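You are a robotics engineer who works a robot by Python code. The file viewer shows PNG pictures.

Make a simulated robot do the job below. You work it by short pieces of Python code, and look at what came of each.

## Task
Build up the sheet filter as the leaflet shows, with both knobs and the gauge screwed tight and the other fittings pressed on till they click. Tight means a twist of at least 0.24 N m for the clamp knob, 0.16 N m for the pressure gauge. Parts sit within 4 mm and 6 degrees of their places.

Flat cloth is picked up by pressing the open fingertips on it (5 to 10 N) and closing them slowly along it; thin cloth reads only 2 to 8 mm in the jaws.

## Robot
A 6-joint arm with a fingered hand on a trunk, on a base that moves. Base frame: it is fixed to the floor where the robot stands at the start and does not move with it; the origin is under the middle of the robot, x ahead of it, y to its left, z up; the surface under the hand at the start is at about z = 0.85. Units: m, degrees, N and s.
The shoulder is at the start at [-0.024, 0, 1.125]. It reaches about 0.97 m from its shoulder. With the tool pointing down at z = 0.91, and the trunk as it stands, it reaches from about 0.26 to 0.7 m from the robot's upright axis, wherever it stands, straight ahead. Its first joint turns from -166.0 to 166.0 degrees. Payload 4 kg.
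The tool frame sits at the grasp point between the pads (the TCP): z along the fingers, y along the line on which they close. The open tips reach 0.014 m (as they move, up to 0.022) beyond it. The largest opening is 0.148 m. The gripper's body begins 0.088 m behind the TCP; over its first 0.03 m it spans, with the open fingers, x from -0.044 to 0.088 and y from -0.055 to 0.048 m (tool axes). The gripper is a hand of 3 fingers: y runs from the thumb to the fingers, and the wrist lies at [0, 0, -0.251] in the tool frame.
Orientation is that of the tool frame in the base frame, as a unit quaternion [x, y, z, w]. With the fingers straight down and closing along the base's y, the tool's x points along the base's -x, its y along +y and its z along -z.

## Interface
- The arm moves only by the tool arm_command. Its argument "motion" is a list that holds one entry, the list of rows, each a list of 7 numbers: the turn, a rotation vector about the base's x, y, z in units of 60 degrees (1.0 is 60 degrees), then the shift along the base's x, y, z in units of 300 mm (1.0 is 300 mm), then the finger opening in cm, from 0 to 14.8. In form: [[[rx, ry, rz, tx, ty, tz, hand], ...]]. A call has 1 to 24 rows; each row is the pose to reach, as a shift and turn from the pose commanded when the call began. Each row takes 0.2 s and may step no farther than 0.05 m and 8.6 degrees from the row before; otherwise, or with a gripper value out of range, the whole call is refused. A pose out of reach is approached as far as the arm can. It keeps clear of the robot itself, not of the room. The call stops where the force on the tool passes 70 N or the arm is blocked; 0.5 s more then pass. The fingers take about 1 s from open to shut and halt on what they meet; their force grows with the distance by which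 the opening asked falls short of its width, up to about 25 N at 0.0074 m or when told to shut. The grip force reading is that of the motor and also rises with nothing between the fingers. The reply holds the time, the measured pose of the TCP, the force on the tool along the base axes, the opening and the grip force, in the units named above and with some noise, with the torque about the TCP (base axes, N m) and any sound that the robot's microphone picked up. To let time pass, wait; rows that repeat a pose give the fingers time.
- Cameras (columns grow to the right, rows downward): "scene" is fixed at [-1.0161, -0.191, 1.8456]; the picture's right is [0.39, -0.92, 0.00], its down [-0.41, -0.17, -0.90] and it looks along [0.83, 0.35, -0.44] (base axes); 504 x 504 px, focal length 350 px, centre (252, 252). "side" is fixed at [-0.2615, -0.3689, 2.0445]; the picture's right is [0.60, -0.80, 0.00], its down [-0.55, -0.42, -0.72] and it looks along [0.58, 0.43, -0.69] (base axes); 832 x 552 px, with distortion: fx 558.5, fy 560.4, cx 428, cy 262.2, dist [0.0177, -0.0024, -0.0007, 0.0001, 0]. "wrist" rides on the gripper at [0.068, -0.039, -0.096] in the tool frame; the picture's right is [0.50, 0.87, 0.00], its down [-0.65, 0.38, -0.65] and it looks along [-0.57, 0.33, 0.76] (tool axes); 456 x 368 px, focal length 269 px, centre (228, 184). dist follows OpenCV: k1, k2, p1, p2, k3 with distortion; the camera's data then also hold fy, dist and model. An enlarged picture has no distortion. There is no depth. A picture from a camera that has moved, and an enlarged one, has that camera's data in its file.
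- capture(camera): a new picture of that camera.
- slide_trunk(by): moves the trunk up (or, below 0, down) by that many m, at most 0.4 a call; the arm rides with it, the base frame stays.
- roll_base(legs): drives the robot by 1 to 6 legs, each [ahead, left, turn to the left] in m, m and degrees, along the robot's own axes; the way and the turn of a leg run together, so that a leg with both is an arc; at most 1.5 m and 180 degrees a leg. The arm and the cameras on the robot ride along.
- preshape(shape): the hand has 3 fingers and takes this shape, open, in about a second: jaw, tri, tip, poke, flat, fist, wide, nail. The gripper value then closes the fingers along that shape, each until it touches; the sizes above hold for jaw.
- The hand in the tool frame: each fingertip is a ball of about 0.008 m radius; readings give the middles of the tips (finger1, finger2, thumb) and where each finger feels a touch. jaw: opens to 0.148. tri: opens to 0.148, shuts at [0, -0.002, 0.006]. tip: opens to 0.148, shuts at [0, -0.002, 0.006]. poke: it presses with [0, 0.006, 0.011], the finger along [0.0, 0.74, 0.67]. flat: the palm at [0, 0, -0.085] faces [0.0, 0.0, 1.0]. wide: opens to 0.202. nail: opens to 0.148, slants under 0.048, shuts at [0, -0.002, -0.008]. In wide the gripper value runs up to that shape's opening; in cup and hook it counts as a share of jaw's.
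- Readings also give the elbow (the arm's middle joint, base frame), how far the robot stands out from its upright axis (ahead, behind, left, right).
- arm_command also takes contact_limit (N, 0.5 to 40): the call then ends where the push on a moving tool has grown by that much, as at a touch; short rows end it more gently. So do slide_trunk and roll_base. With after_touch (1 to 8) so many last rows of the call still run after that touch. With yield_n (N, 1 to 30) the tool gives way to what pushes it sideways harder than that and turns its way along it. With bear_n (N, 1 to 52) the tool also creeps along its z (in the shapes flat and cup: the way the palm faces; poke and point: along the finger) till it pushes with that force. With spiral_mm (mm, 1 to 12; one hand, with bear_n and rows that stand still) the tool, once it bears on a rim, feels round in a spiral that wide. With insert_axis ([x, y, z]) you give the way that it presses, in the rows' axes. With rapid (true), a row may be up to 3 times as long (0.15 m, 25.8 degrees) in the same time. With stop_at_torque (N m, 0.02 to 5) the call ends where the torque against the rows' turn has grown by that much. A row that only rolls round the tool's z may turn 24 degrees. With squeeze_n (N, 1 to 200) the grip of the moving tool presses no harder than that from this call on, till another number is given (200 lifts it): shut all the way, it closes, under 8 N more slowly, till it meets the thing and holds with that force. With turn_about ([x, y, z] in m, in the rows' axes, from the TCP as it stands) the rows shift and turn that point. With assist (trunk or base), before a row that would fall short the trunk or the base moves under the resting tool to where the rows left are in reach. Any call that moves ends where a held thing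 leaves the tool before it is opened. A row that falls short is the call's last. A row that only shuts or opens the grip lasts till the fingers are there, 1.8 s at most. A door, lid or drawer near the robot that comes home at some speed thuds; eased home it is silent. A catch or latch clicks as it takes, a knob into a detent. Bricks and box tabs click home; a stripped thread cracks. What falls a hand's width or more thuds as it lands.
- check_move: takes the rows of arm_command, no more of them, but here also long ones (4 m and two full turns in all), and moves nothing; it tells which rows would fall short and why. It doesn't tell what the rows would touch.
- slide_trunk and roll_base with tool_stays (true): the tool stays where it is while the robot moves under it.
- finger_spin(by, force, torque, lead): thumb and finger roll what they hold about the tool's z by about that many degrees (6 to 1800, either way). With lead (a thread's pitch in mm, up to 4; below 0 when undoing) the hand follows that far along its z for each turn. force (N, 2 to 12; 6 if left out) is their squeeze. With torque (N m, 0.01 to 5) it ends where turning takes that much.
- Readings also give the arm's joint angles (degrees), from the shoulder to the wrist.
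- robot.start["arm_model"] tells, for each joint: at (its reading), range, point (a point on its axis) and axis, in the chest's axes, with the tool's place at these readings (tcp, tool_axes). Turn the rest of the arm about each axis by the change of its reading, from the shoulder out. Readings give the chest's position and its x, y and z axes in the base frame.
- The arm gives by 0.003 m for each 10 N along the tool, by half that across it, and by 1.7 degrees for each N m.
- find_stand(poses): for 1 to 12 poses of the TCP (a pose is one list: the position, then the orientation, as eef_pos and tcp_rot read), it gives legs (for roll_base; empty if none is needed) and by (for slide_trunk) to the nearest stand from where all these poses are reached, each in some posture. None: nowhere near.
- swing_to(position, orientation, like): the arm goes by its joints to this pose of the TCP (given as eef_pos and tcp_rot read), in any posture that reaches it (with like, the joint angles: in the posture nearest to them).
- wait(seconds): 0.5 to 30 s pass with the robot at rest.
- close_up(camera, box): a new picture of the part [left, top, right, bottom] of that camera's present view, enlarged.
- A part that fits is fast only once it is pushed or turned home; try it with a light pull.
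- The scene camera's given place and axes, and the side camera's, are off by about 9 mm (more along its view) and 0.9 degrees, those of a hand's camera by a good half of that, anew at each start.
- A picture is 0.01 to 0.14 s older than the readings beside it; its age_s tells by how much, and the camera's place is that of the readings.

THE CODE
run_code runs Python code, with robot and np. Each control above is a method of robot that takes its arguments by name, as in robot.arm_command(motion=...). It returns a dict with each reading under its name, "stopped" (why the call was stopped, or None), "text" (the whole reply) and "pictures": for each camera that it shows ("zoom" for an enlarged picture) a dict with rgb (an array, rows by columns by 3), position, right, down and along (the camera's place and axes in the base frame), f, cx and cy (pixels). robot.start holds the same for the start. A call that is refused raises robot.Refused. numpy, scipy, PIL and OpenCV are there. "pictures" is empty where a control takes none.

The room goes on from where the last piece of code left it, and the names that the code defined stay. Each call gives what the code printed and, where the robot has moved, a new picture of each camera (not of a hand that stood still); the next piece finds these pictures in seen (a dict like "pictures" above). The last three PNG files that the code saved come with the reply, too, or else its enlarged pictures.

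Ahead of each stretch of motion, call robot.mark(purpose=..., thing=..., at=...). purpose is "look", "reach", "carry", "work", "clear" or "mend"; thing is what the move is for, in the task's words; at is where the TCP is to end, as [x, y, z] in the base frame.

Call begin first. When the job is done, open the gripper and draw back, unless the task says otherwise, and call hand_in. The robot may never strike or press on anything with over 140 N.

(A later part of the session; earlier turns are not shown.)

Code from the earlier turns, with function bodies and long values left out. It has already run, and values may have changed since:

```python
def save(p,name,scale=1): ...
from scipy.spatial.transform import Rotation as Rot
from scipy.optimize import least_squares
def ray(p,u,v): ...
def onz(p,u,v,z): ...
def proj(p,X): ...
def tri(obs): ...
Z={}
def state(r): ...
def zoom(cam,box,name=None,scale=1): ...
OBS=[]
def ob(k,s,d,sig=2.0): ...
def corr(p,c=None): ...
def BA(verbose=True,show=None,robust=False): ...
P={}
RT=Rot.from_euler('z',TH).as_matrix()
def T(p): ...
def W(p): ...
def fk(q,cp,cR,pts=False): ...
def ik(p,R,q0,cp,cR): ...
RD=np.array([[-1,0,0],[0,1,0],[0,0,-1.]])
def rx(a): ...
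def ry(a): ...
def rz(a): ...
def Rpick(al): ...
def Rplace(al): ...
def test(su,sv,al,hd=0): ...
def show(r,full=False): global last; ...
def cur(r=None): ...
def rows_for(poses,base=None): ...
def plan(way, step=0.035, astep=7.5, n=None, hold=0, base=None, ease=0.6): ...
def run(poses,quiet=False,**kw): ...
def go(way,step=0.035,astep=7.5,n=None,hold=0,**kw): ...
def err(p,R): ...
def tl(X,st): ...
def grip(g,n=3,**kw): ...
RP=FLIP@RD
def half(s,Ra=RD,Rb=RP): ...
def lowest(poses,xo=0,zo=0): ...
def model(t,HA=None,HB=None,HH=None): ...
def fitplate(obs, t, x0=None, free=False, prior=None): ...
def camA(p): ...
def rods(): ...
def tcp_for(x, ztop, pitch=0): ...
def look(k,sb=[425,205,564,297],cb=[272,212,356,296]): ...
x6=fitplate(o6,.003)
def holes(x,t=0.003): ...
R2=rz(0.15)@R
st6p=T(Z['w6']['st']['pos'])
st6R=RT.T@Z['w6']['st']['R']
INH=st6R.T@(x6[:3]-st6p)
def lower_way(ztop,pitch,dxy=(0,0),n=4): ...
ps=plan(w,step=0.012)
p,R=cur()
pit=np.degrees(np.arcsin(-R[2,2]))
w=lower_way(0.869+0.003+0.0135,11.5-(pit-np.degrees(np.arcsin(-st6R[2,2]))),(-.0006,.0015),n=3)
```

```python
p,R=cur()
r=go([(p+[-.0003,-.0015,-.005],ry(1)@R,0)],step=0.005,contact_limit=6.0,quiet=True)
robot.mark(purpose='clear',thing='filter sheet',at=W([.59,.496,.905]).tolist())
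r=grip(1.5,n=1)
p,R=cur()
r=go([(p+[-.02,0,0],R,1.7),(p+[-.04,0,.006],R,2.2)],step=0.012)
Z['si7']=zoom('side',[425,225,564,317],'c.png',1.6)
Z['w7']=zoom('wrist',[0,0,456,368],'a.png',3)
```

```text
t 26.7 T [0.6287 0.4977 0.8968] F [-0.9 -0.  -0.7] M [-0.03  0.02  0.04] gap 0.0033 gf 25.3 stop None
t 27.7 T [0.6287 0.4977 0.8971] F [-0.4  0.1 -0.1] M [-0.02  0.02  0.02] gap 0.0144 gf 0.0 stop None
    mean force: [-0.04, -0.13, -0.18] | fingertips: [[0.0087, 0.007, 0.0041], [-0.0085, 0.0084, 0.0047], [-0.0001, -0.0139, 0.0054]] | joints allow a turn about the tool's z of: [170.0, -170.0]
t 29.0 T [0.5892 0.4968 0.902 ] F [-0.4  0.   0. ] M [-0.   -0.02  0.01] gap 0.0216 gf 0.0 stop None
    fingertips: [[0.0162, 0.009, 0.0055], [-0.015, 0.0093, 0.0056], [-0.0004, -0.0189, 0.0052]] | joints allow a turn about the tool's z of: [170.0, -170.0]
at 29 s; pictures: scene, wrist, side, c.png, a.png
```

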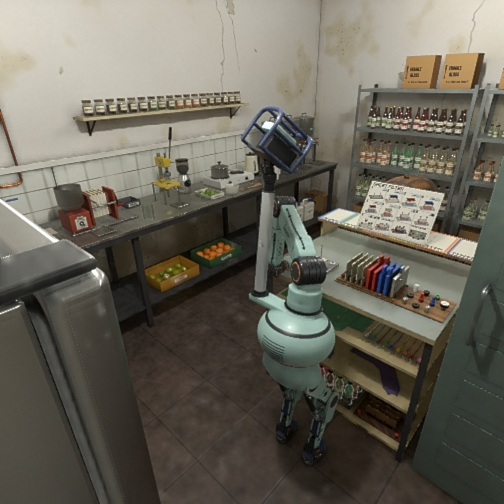

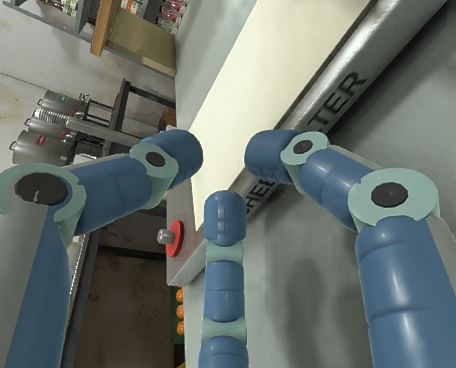

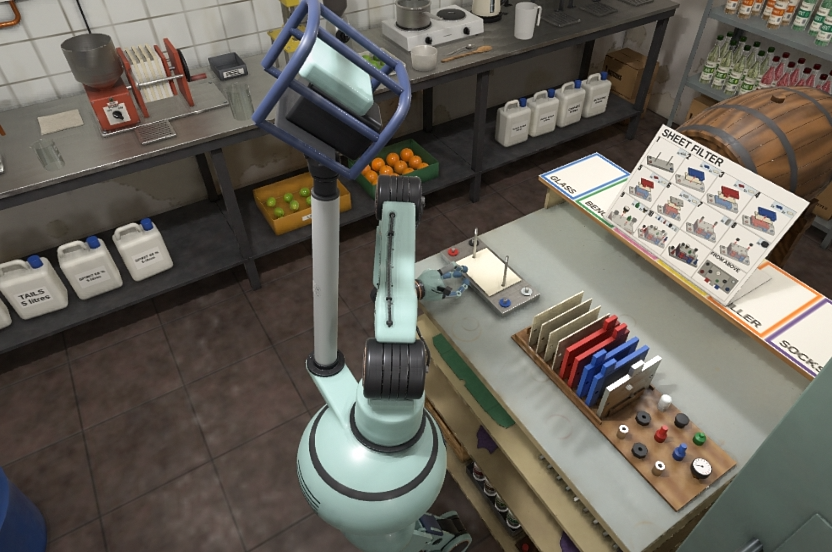

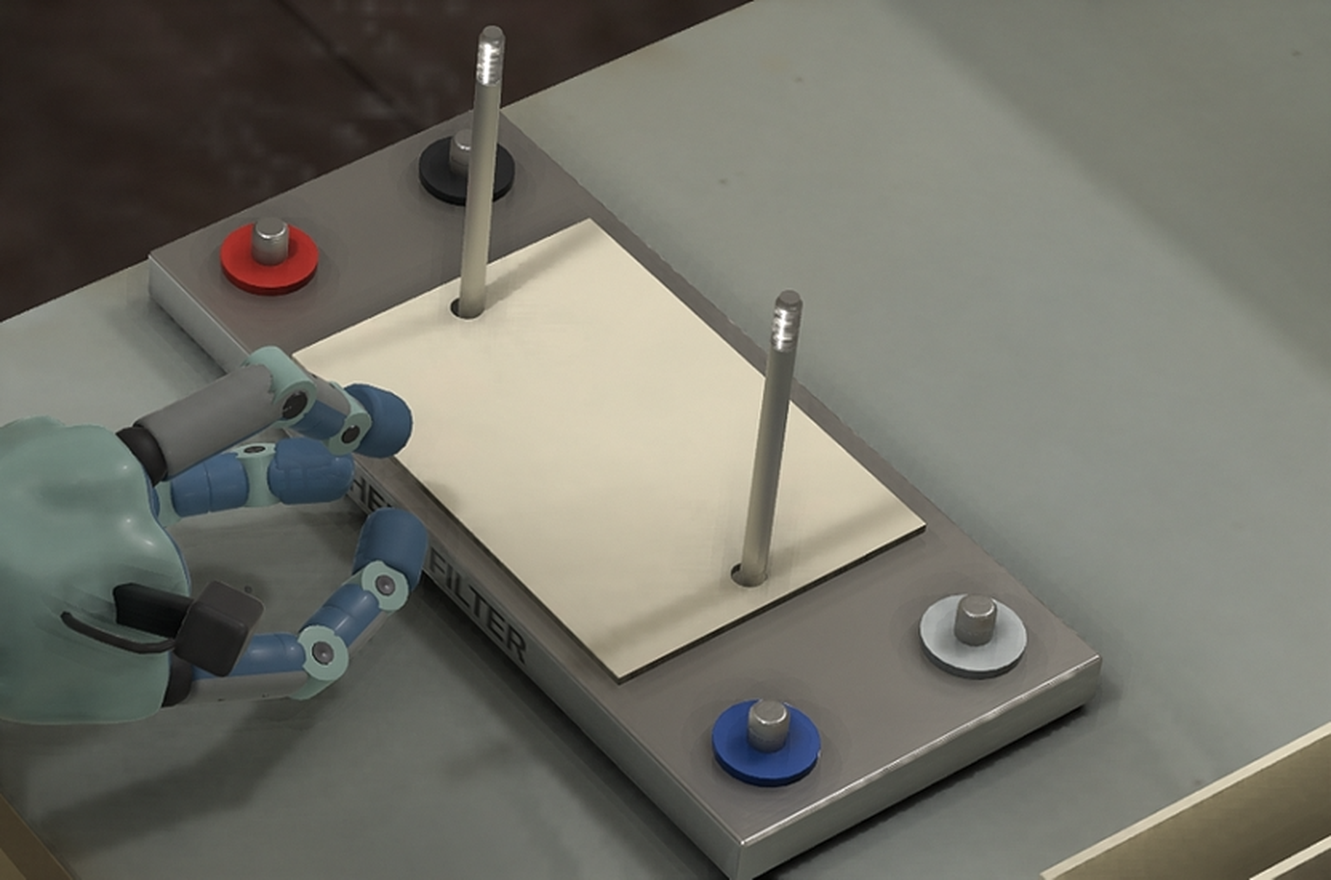

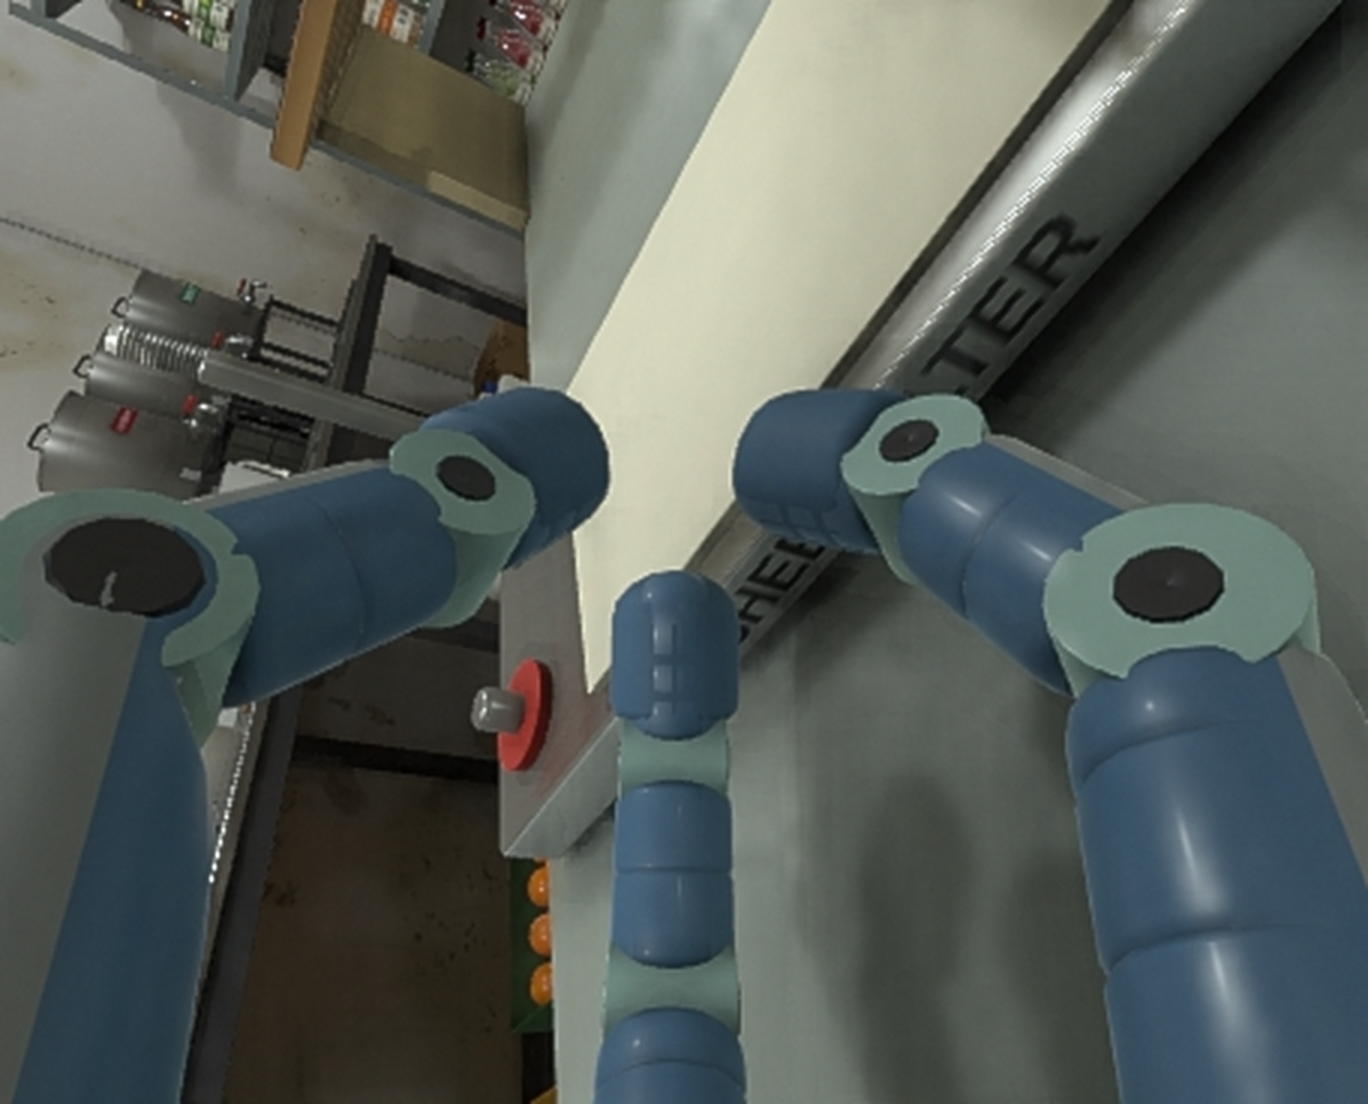

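```python
for n in ['B2nm','B2np','B2fm','B2fp','B1nm','B1np','B1fm','B1fp','R2nm','R2np','R1nm','R1np','Hnm','Hnp','Hfm','Hfp','S2n','S2f','S3n','S3f','S4n','S4f','S5n','S5f']: print(n,T(P[n]),end=' | ')
p=corr(Z['w1_plates']);zt=T(P['B2nm'])[2]+0.030
tabs={}
for nm,L in dict(B2=[(974,208),(1046,248),(950,445),(890,414)],B1=[(1158,322),(1221,362),(1120,538),(1065,505)],H=[(625,380),(696,411),(637,581),(579,556)],R2=[(1049,864),(1097,885),(1025,988),(982,968)],R1=[(1187,926),(1227,944),(1148,1041),(1110,1022)]).items():
    tabs[nm]=np.mean([T(onz(p,u/3,v/3,zt)) for u,v in L],0);print(nm,tabs[nm])
def to_rack(tg,gap,zs=1.045):
    p,R=cur()
    return [([.585,p[1]-.01,max(p[2]+.06,.98)],half(.08,R,RD),gap),([.61,.5*(p[1]+tg[1])+.06,1.075],half(.55,R,RD),gap),([tg[0],tg[1]+.02,zs+.03],half(.97,R,RD),gap),([tg[0],tg[1],zs],RD,gap)]
tg=tabs['B2']+[0,.005,-.008]
robot.mark(purpose='reach',thing='blue plate',at=W(tg).tolist())
ps=plan(to_rack(tg,2.9,1.032),step=0.04,hold=1);print(len(ps))
r=run(ps);err([tg[0],tg[1],1.032],RD)
Z['w8']=zoom('wrist',[0,0,456,368],'a.png',3)
Z['si8']=zoom('side',[540,300,679,392],'c.png',1.6)
```

```text
B2nm [ 0.618  -0.0039  0.9738] | B2np [0.6181 0.0073 0.9741] | B2fm [ 0.7867 -0.004   0.9741] | B2fp [0.788  0.0078 0.9729] | B1nm [0.618  0.0267 0.9746] | B1np [0.6178 0.0382 0.9747] | B1fm [0.7864 0.0268 0.9745] | B1fp [0.7877 0.0389 0.9733] | R2nm [0.6165 0.0575 0.9753] | R2np [0.6179 0.0693 0.9739] | R1nm [0.618  0.0888 0.9735] | R1np [0.6179 0.1002 0.9739] | Hnm [ 0.6172 -0.041   0.9746] | Hnp [ 0.6186 -0.0298  0.9733] | Hfm [ 0.7871 -0.0405  0.9737] | Hfp [ 0.7883 -0.0293  0.9726] | S2n [0.6179 0.2187 0.9743] | S2f [0.7865 0.2185 0.9743] | S3n [0.618  0.1877 0.9744] | S3f [0.7865 0.1875 0.9743] | S4n [0.6179 0.1565 0.9743] | S4f [0.7867 0.1566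 0.9743] | S5n [0.618  0.1256 0.9743] | S5f [0.7864 0.1256 0.9742] | B2 [0.6533 0.0017 1.0038]
B1 [0.6532 0.0327 1.0038]
H [ 0.703  -0.0351  1.0038]
R2 [0.7535 0.0643 1.0038]
R1 [0.7535 0.0954 1.0038]
21
t 33.5 T [0.6517 0.0082 1.0338] F [-0.4 -0.5 -0.6] M [ 0.01 -0.01  0.04] gap 0.0291 gf 0.0 stop None
    fingertips: [[0.0207, 0.0107, 0.0063], [-0.0197, 0.0107, 0.0055], [-0.0001, -0.023, 0.0063]] | joints allow a turn about the tool's z of: [280.0, -60.0]
err mm [-1.6   1.47  1.8 ] deg [0.   0.   0.27]
at 33 s; pictures: scene, wrist, side, a.png, c.png
```

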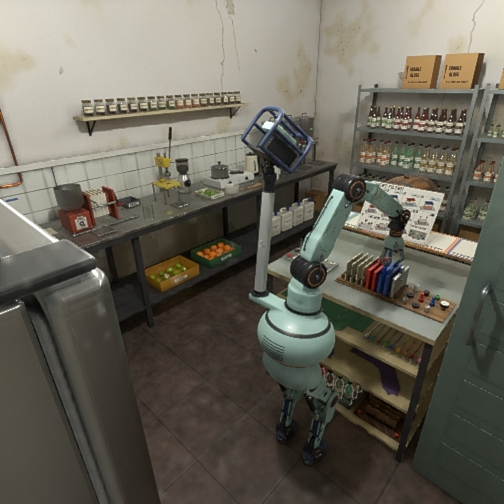

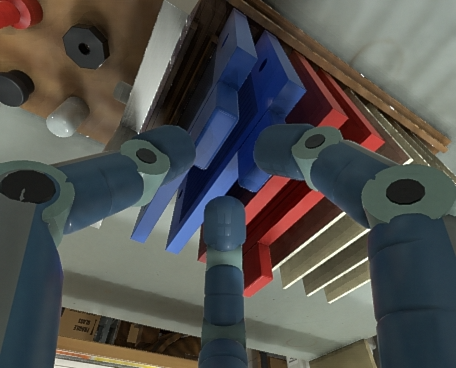

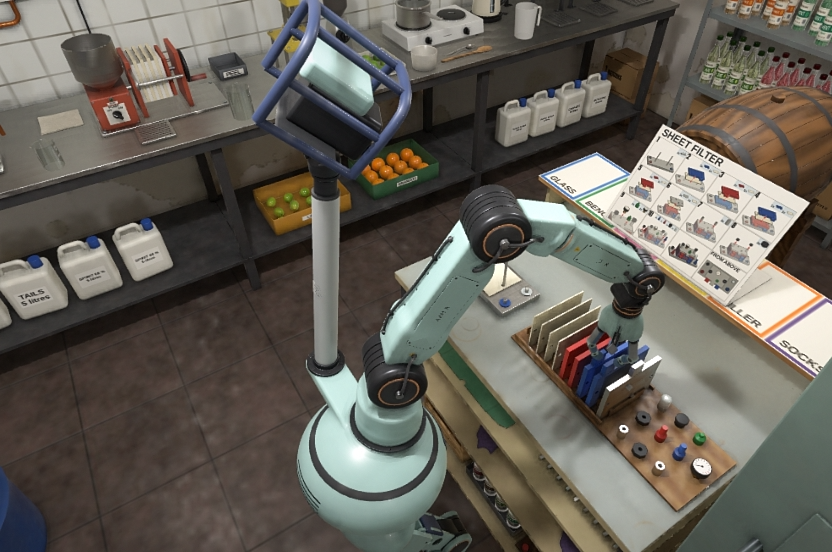

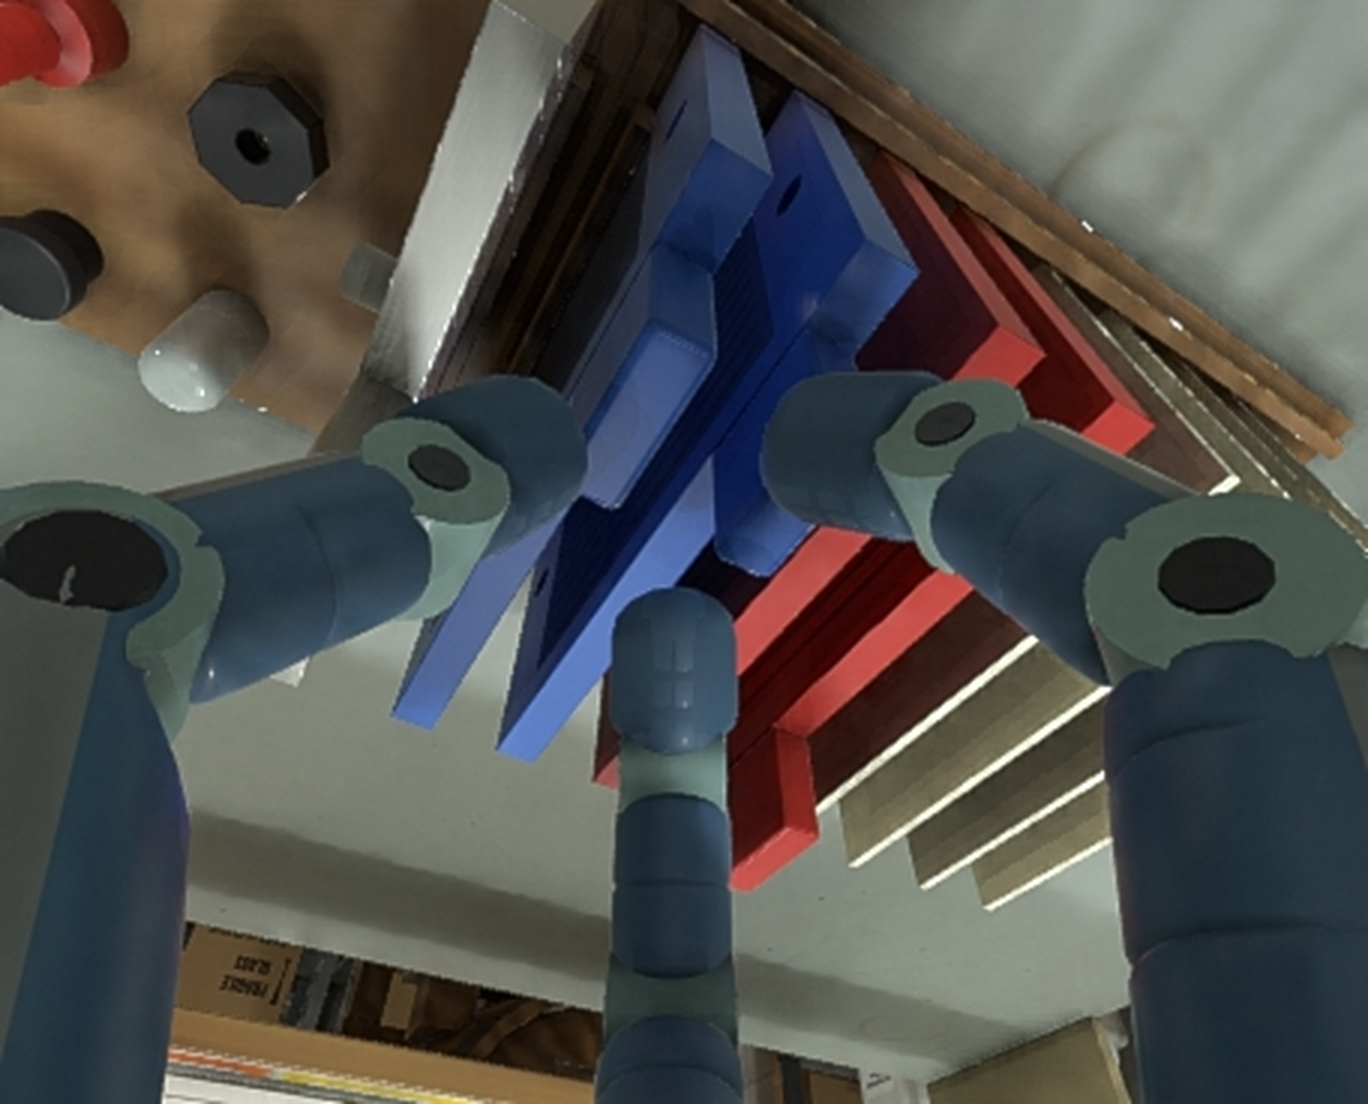

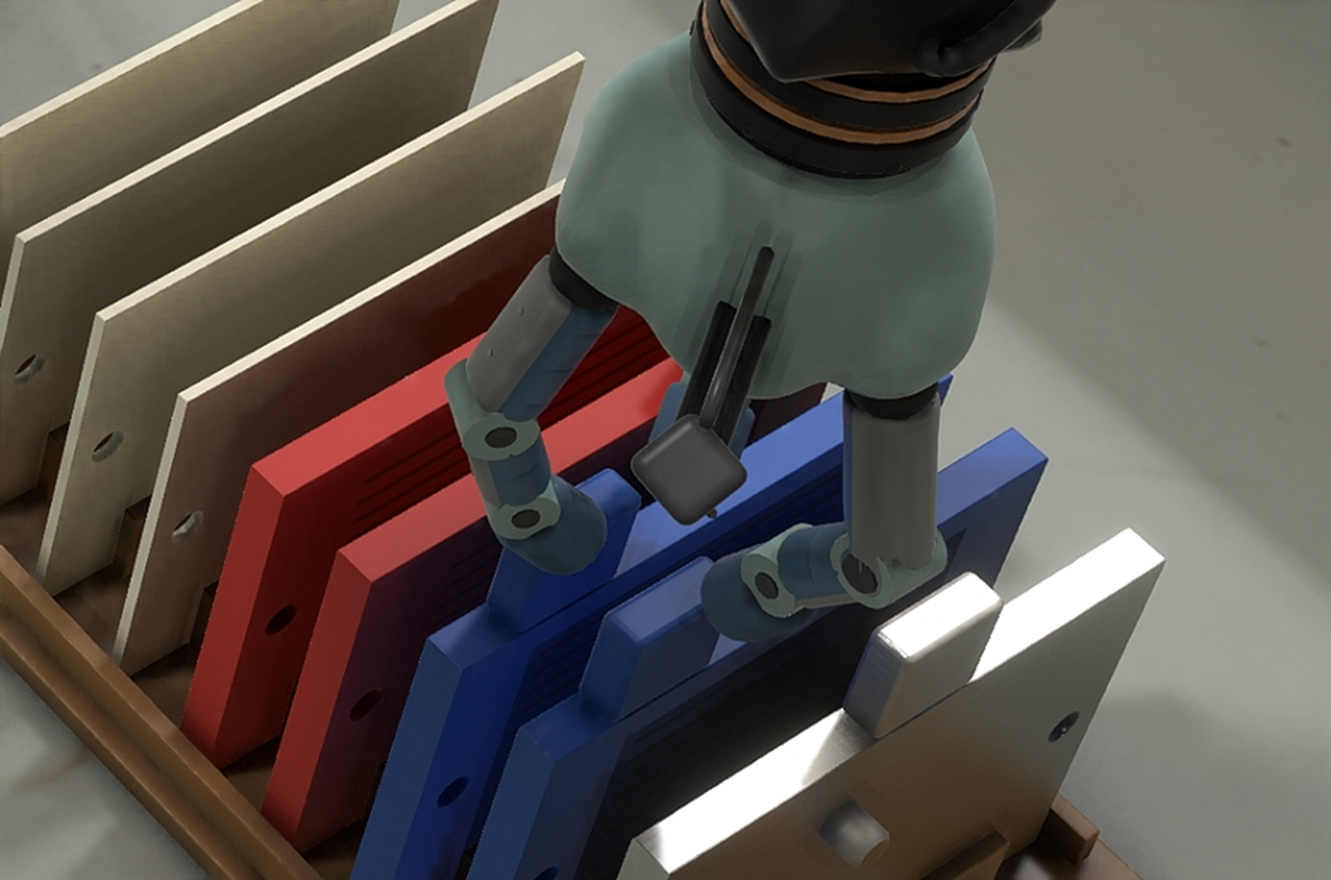

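```python
MOUNT_p=np.array([.0677,-.0395,-.0965]);MOUNT_R=Rot.from_rotvec([-37.05,-21.3,57.36],degrees=True).as_matrix()
def cam_from_tool(p,pos,R):
    q=dict(p);q['position']=pos+R@MOUNT_p;q['right'],q['down'],q['along']=(R@MOUNT_R).T;return q
def resect(p,s,d,verbose=True):
    # tool pose (bench frame) from known points seen in a wrist picture
    st=p['st']
    def f(x):
        c=corr(cam_from_tool(p,st['pos']+x[:3],Rot.from_rotvec(x[3:]).as_matrix()@st['R']))
        return np.r_[np.concatenate([(proj(c,P[n])[0]*s-uv)/2.5 for n,uv in d.items()]),x[:3]/.003,x[3:]/np.radians(.25)]
    sol=least_squares(f,np.zeros(6),x_scale=.01,method='lm');x=sol.x
    if verbose: print('true minus reading mm',np.round(T(x[:3])*1000,2),np.round(np.degrees(T(x[3:])),2),'rms',np.sqrt(np.mean(sol.fun**2)).round(2),'| given cam minus reading',np.round(T(p['position']-(st['pos']+st['R']@MOUNT_p))*1000,2))
    return T(st['pos']+x[:3]),RT.T@Rot.from_rotvec(x[3:]).as_matrix()@st['R']
d8=dict(B2nm=(713,139),B2np=(771,176),B1nm=(866,238),B1np=(920,272),B2fm=(390,715),B2fp=(432,730),B1fm=(495,749),B1fp=(533,763),R2nm=(1002,328),R2np=(1045,355),R1nm=(1116,400),R1np=(1153,427),S4f=(852,865),S3f=(923,886),S2f=(988,908),knob1=(252,146),Hnm=(493,2),Hnp=(567,47))
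pt,Rt=resect(Z['w8'],3,d8);print(pt)
for k,s in [('w1_sheets',3),('w1_plates',3),('w0_sheets',2.5),('w3',3),('w4',3),('w5c',2.5)]:
    d={o[1]:(o[2]*s,o[3]*s) for o in OBS if o[0]==k and not o[1].startswith(('t','f1'))}
    print(k,end=' ');resect(Z[k],s,d)
```

```text
true minus reading mm [-0.13 -0.05 -0.95] [ 0.03 -0.02 -0.03] rms 0.9 | given cam minus reading [0.24 0.49 0.3 ]
[0.6516 0.0082 1.0328]
w1_sheets true minus reading mm [-0.33  0.31 -0.4 ] [-0.02  0.21 -0.03] rms 0.59 | given cam minus reading [-0.48  0.51 -0.95]
w1_plates true minus reading mm [-0.85  0.23 -0.82] [-0.02 -0.01 -0.  ] rms 0.34 | given cam minus reading [-0.48  0.51 -0.95]
w0_sheets true minus reading mm [ 0.29 -1.29  0.78] [ 0.01 -0.07 -0.09] rms 0.23 | given cam minus reading [-0.53 -0.81  2.  ]
w3 true minus reading mm [ 0.13 -1.63  0.06] [-0.02 -0.01  0.02] rms 0.28 | given cam minus reading [ 0.2  -1.59  0.05]
w4 true minus reading mm [ 0.88 -0.26  0.97] [-0.01  0.03 -0.06] rms 0.27 | given cam minus reading [ 0.42 -0.69  0.75]
w5c true minus reading mm [ 0.25 -0.25 -1.13] [-0.04  0.02 -0.02] rms 0.15 | given cam minus reading [-0.01 -0.24 -0.91]
at 33 s; pictures: none, as the robot has not moved
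```

```python
p,R=cur();d=np.array([.6533,.0062,.9945])-np.array([.6517,.0083,1.0333])
r=go([(p+d*[1,1,.35],RD,2.9),(p+d,RD,2.9)],step=0.006,contact_limit=3.0)
if not r['stopped']: r=grip(0)
Z['w9']=zoom('wrist',[0,0,456,368],'a.png',3)
Z['si9']=zoom('side',[540,310,679,402],'c.png',1.6)
```

```text
t 35.6 T [0.6559 0.0046 0.9938] F [ 0.1 -1.3  0.2] M [-0.03 -0.01 -0.01] gap 0.0291 gf 0.0 stop None
    fingertips: [[0.0207, 0.0107, 0.0063], [-0.0197, 0.0107, 0.0055], [-0.0001, -0.023, 0.0063]] | joints allow a turn about the tool's z of: [280.0, -60.0]
t 37.1 T [0.6559 0.0043 0.9934] F [-0.6 -1.5  0.5] M [-0.04  0.01  0.03] gap 0.0153 gf 24.9 stop None
    mean force: [-0.42, -0.46, 0.07] | fingertips: [[0.0052, 0.0058, 0.0029], [-0.0053, 0.0059, 0.0028], [-0.001, -0.0158, 0.0055]] | touch: [[0.0049, 0.0034, 0.0032], [-0.0035, 0.0027, 0.003], [0.0006, -0.011, 0.0051]] | joints allow a turn about the tool's z of: [280.0, -60.0]
at 37 s; pictures: scene, wrist, side, a.png, c.png
```

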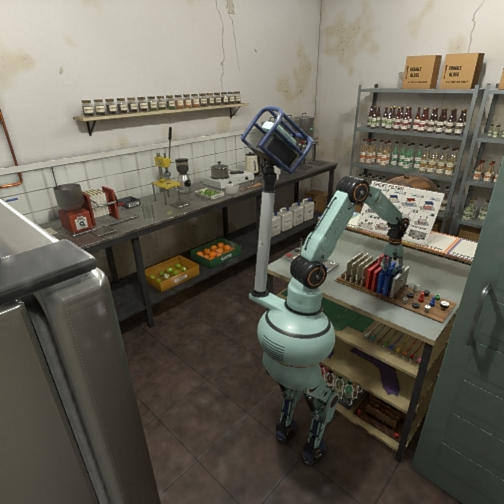

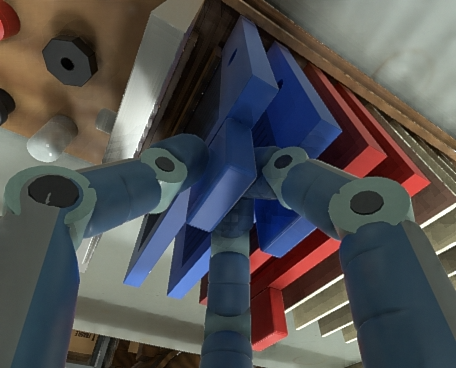

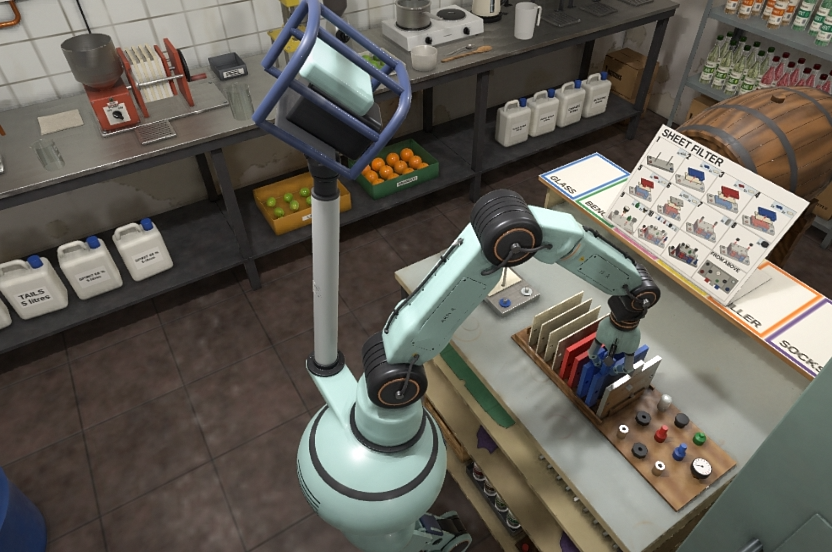

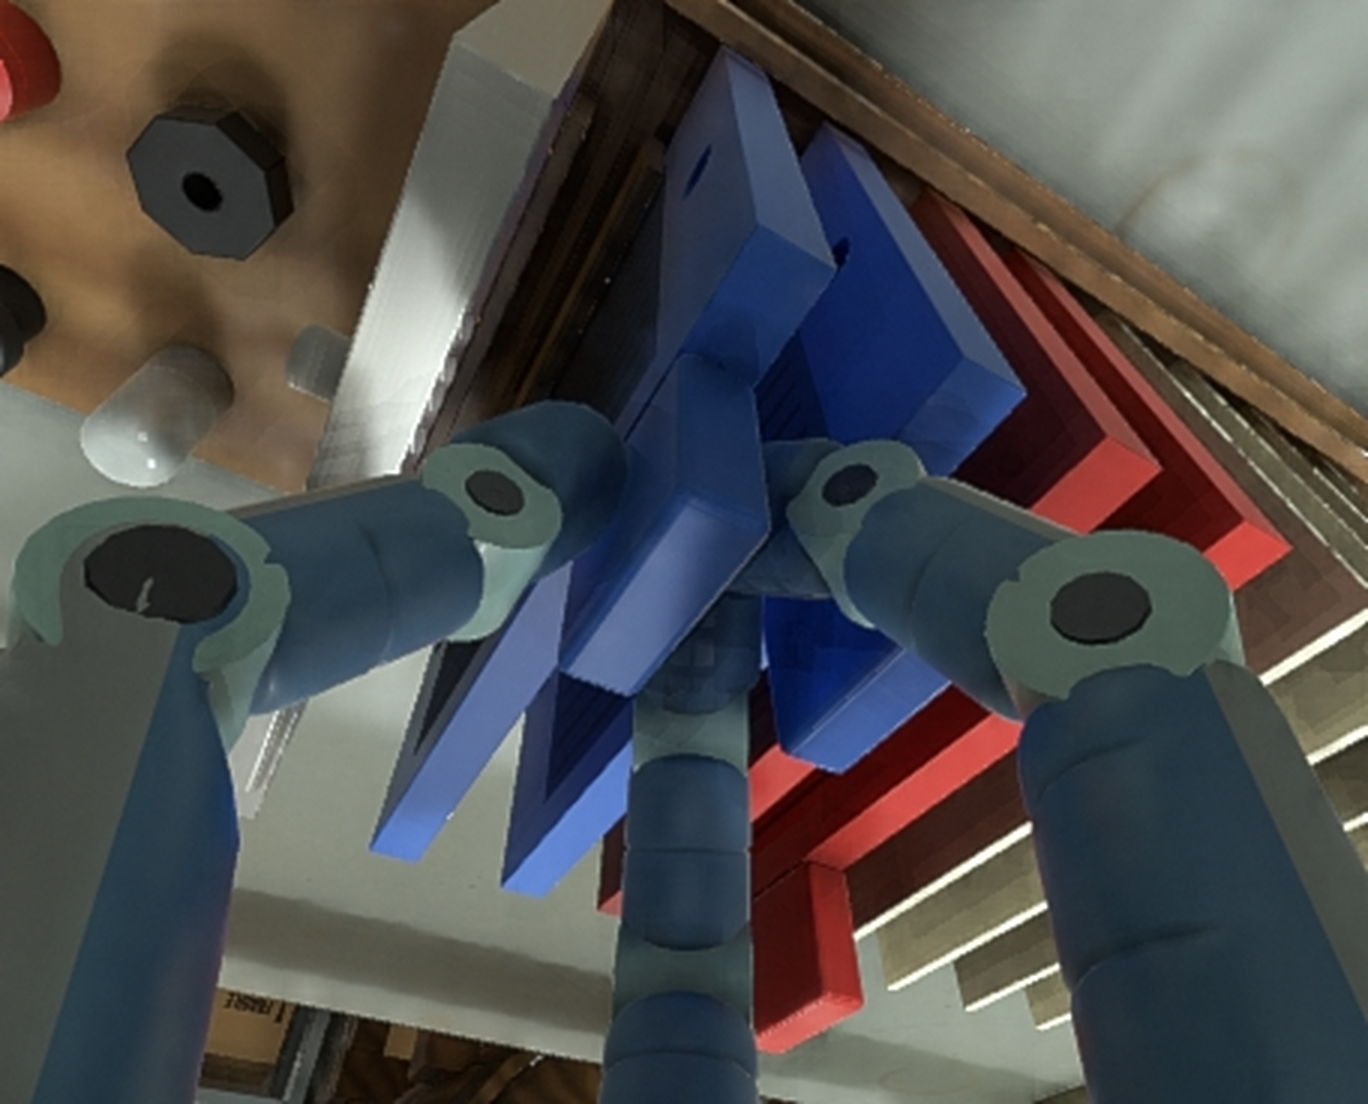

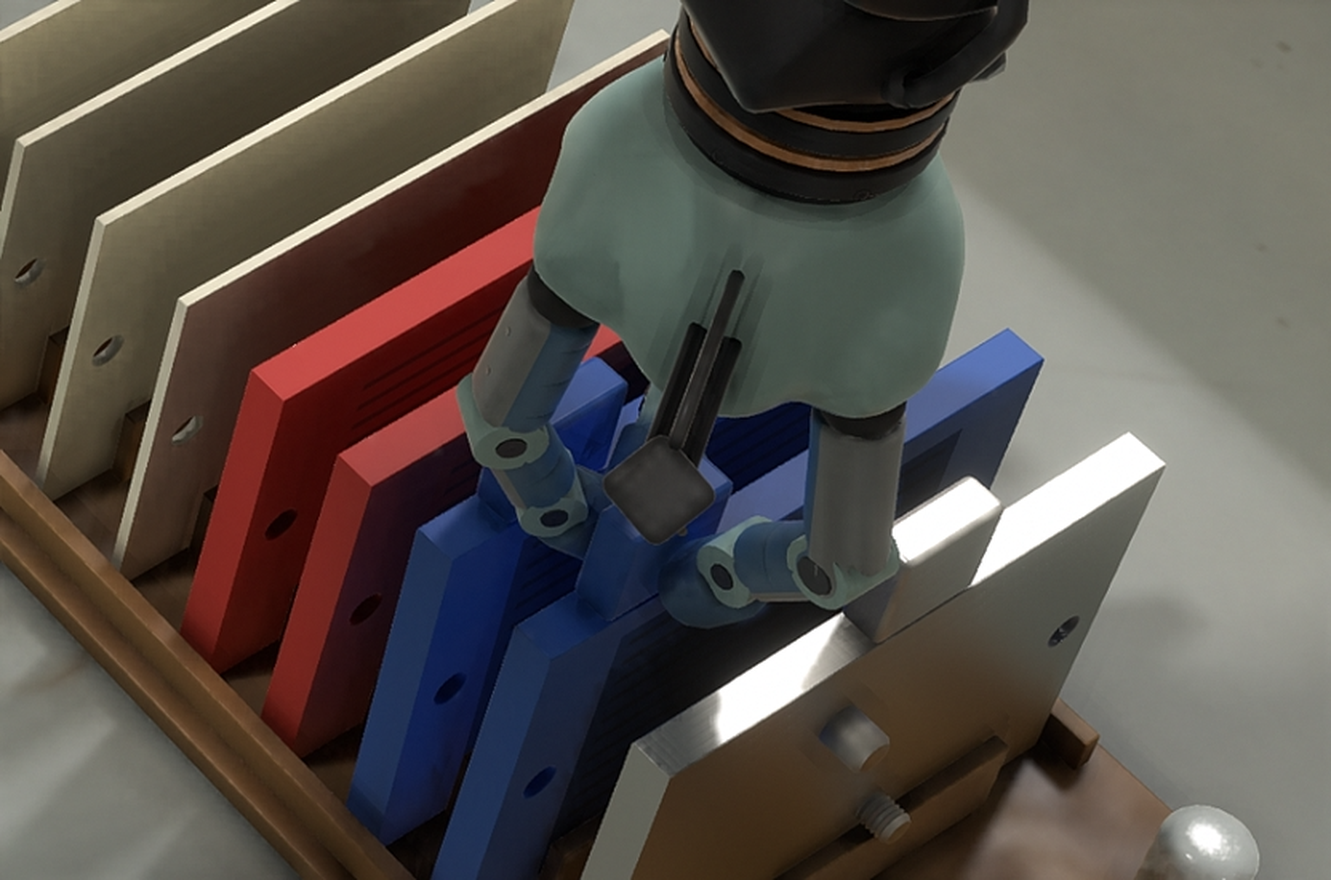

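```python
robot.mark(purpose='carry',thing='blue plate',at=W([.612,.447,0.893]).tolist())
p,R=cur()
r=go([(p+[0,0,.022],R,0)],step=0.007,hold=2)
Z['w10']=zoom('wrist',[0,0,456,368],'a.png',3)
Z['si10']=zoom('side',[540,310,679,402],'c.png',1.6)
```

```text
t 38.7 T [0.6549 0.0048 1.0157] F [-0.3  0.6 -1. ] M [ 0.02  0.11 -0.03] gap 0.0145 gf 25.1 stop None
    mean force: [0.2, -0.04, -1.83] | fingertips: [[0.0052, 0.0058, 0.0029], [-0.0054, 0.0064, 0.0026], [-0.001, -0.0158, 0.0055]] | touch: [[0.0046, 0.0026, 0.0038], [-0.0043, 0.0017, 0.0038], [-0.0001, -0.0105, 0.0053]] | joints allow a turn about the tool's z of: [280.0, -60.0]
at 39 s; pictures: scene, wrist, side, a.png, c.png
```

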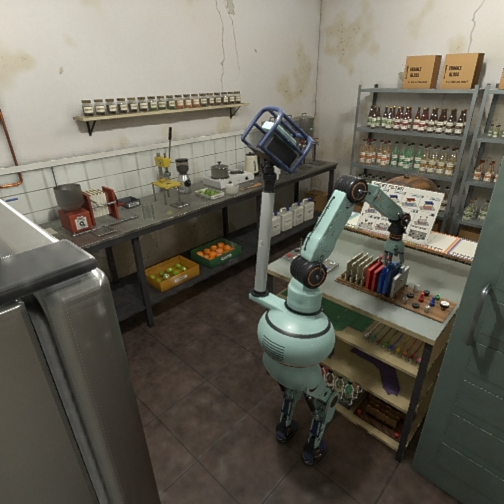

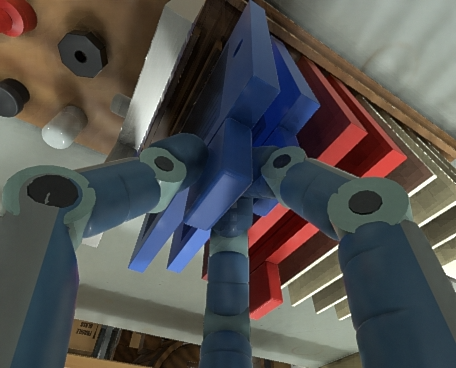

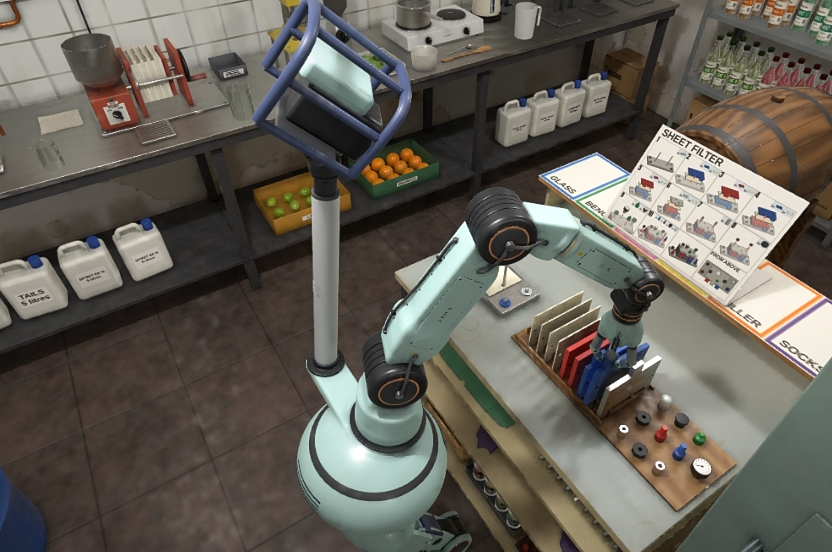

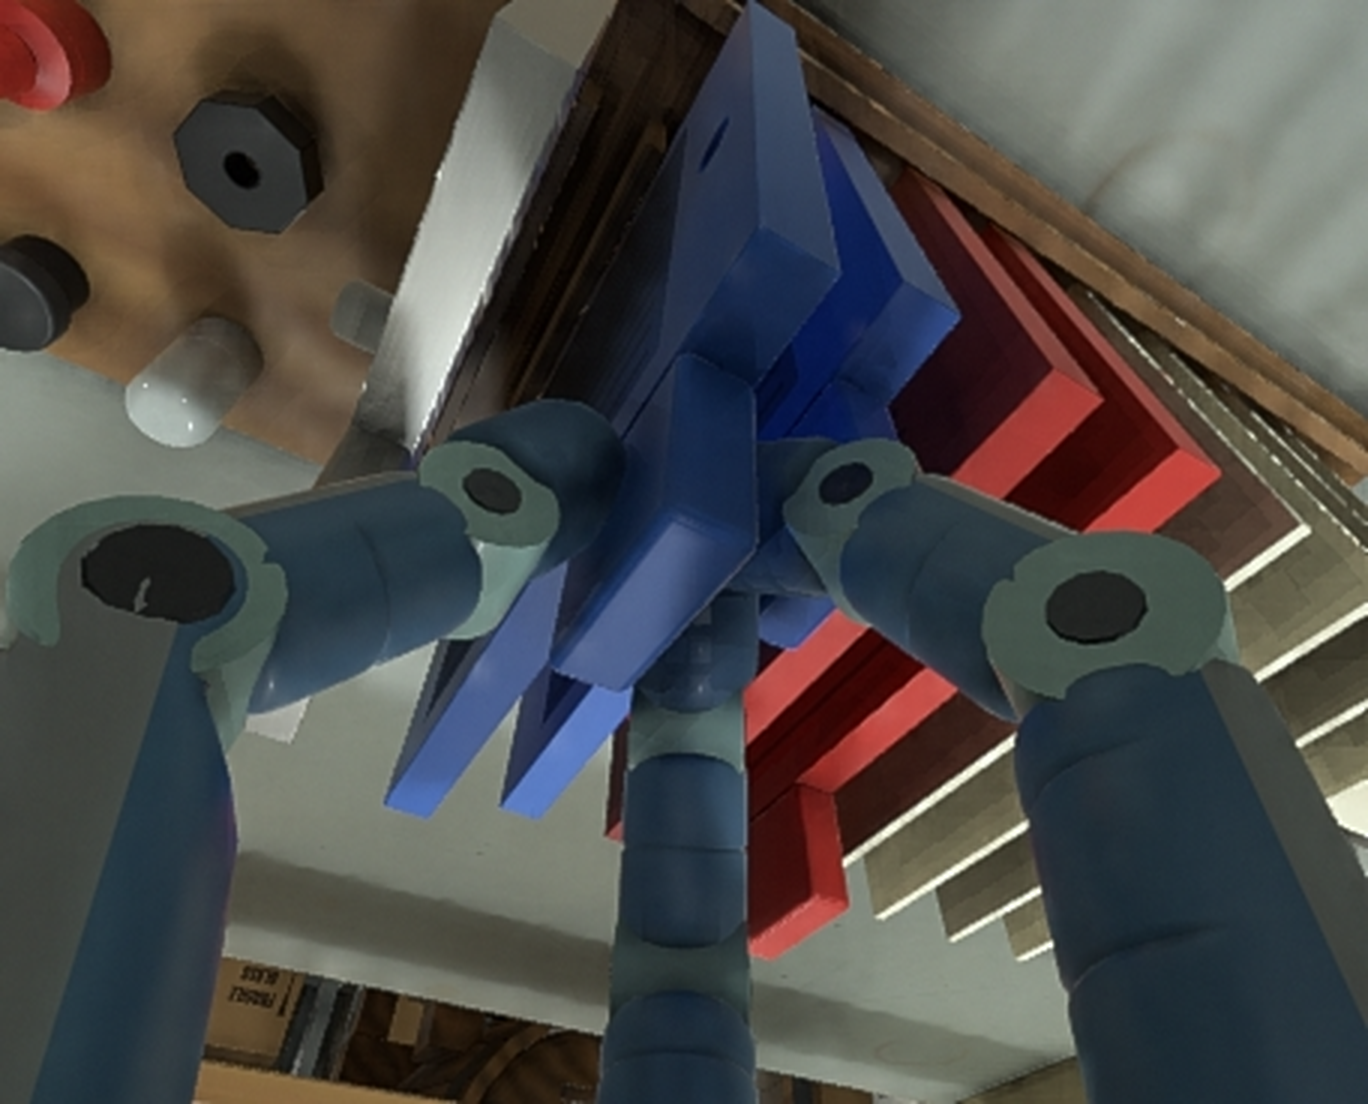

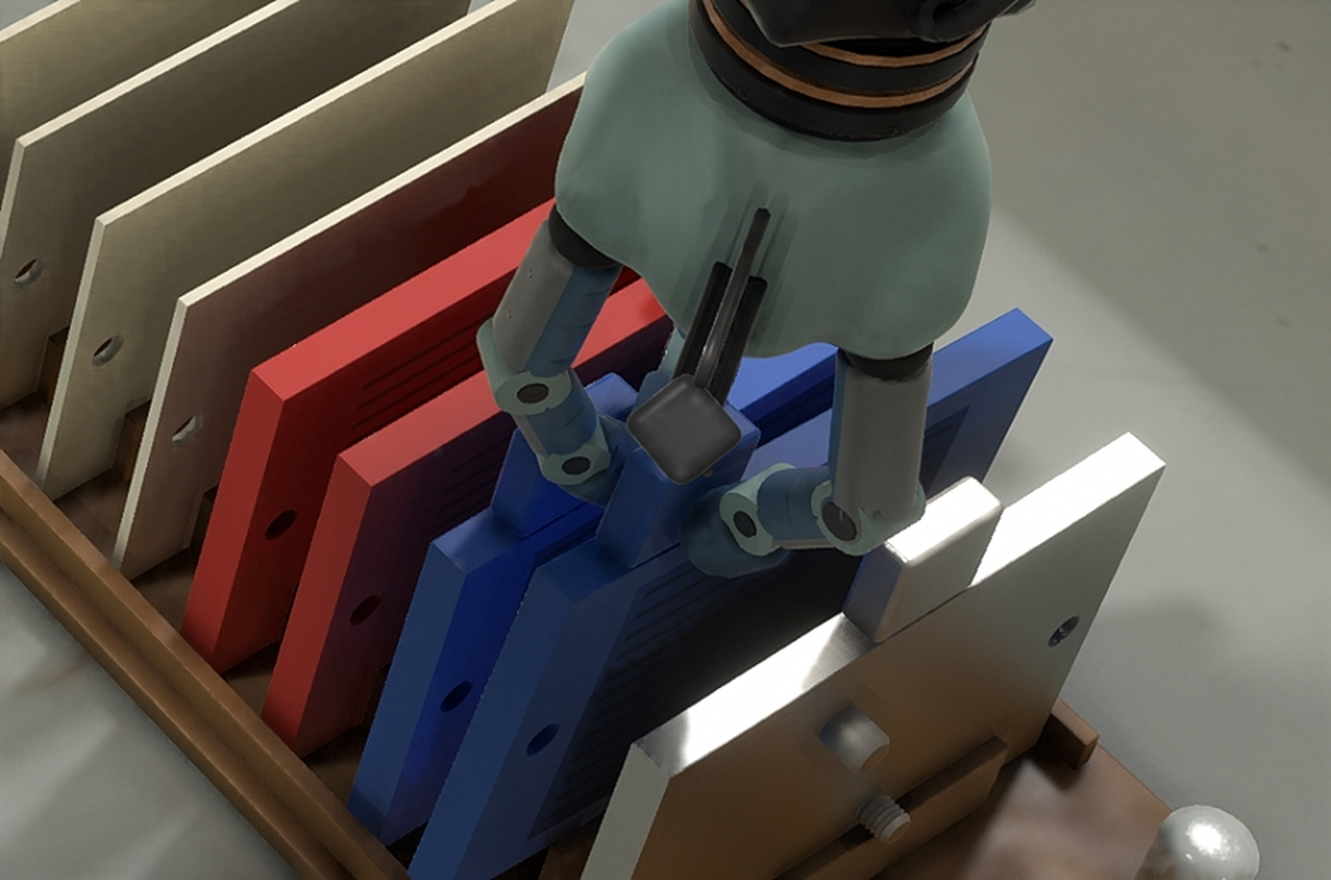

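```python
def tabmodel(M,b):
    for k,(a,bb,c) in dict(tL=(-.09,b+.017,0),tR=(-.09,b-.017,0),tLb=(-.09,b+.017,-.012),tRb=(-.09,b-.017,-.012)).items(): M[k]=np.array([a,bb,c])
    return M
def inhand(pic,s,d,t,b,x0=None):
    # plate pose in the tool frame from a wrist picture; shown as if the hand were in the level placing pose
    c=corr(cam_from_tool(pic,np.zeros(3),RP));M=tabmodel(model(t),b)
    def f(x):
        R=Rot.from_rotvec(x[3:]).as_matrix();res=[]
        for n,uv in d:
            if '-' in n:
                A,B=[x[:3]+R@M[k] for k in n.split('-')];o,dd=ray(c,uv[0]/s,uv[1]/s);nn=np.cross(A-o,B-o);nn/=np.linalg.norm(nn);res.append([nn@dd*c['f']*s/2.5])
            else: res.append((proj(c,x[:3]+R@M[n])[0]*s-uv)/2.5)
        return np.concatenate(res)
    sol=least_squares(f,np.r_[.075,-b,.01,0,0,0] if x0 is None else x0,x_scale=.01,method='lm')
    print('in hand',np.round(sol.x[:3]*1000,1),'roll,pitch,yaw',np.round(np.degrees(sol.x[3:]),2),'rms',np.sqrt(np.mean(sol.fun**2)).round(2));return sol.x
inhand(Z['w9'],3,[('FR',(760,226)),('FRb',(836,267)),('FL',(370,848)),('FLb',(417,862)),('hR',(697,171)),('BR',(728,53))],.012,-.05)
inhand(Z['w10'],3,[('FR',(762,226)),('FRb',(840,272)),('FL',(384,804)),('FLb',(430,819)),('hR',(714,144)),('BR',(750,1))],.012,-.05)
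r=robot.wait(seconds=1.0);show(r);print(r['text'].split('\n')[4:6])
Z['w11']=zoom('wrist',[0,0,456,368],'a.png',3)
```

```text
in hand [80.6 48.9  7.5] roll,pitch,yaw [-0.2   0.56  0.1 ] rms 1.02
in hand [83.9 42.4  8. ] roll,pitch,yaw [-0.39  0.36 -4.94] rms 0.62
t 39.7 T [0.6549 0.0049 1.0159] F [-0.4 -0.4 -2.1] M [0.05 0.02 0.01] gap 0.0143 gf 24.8 stop None
['mean force: [-0.1, 0.09, -1.89]', 'torque: [0.05, 0.0, 0.01]']
at 40 s; pictures: scene, wrist, side, a.png
```

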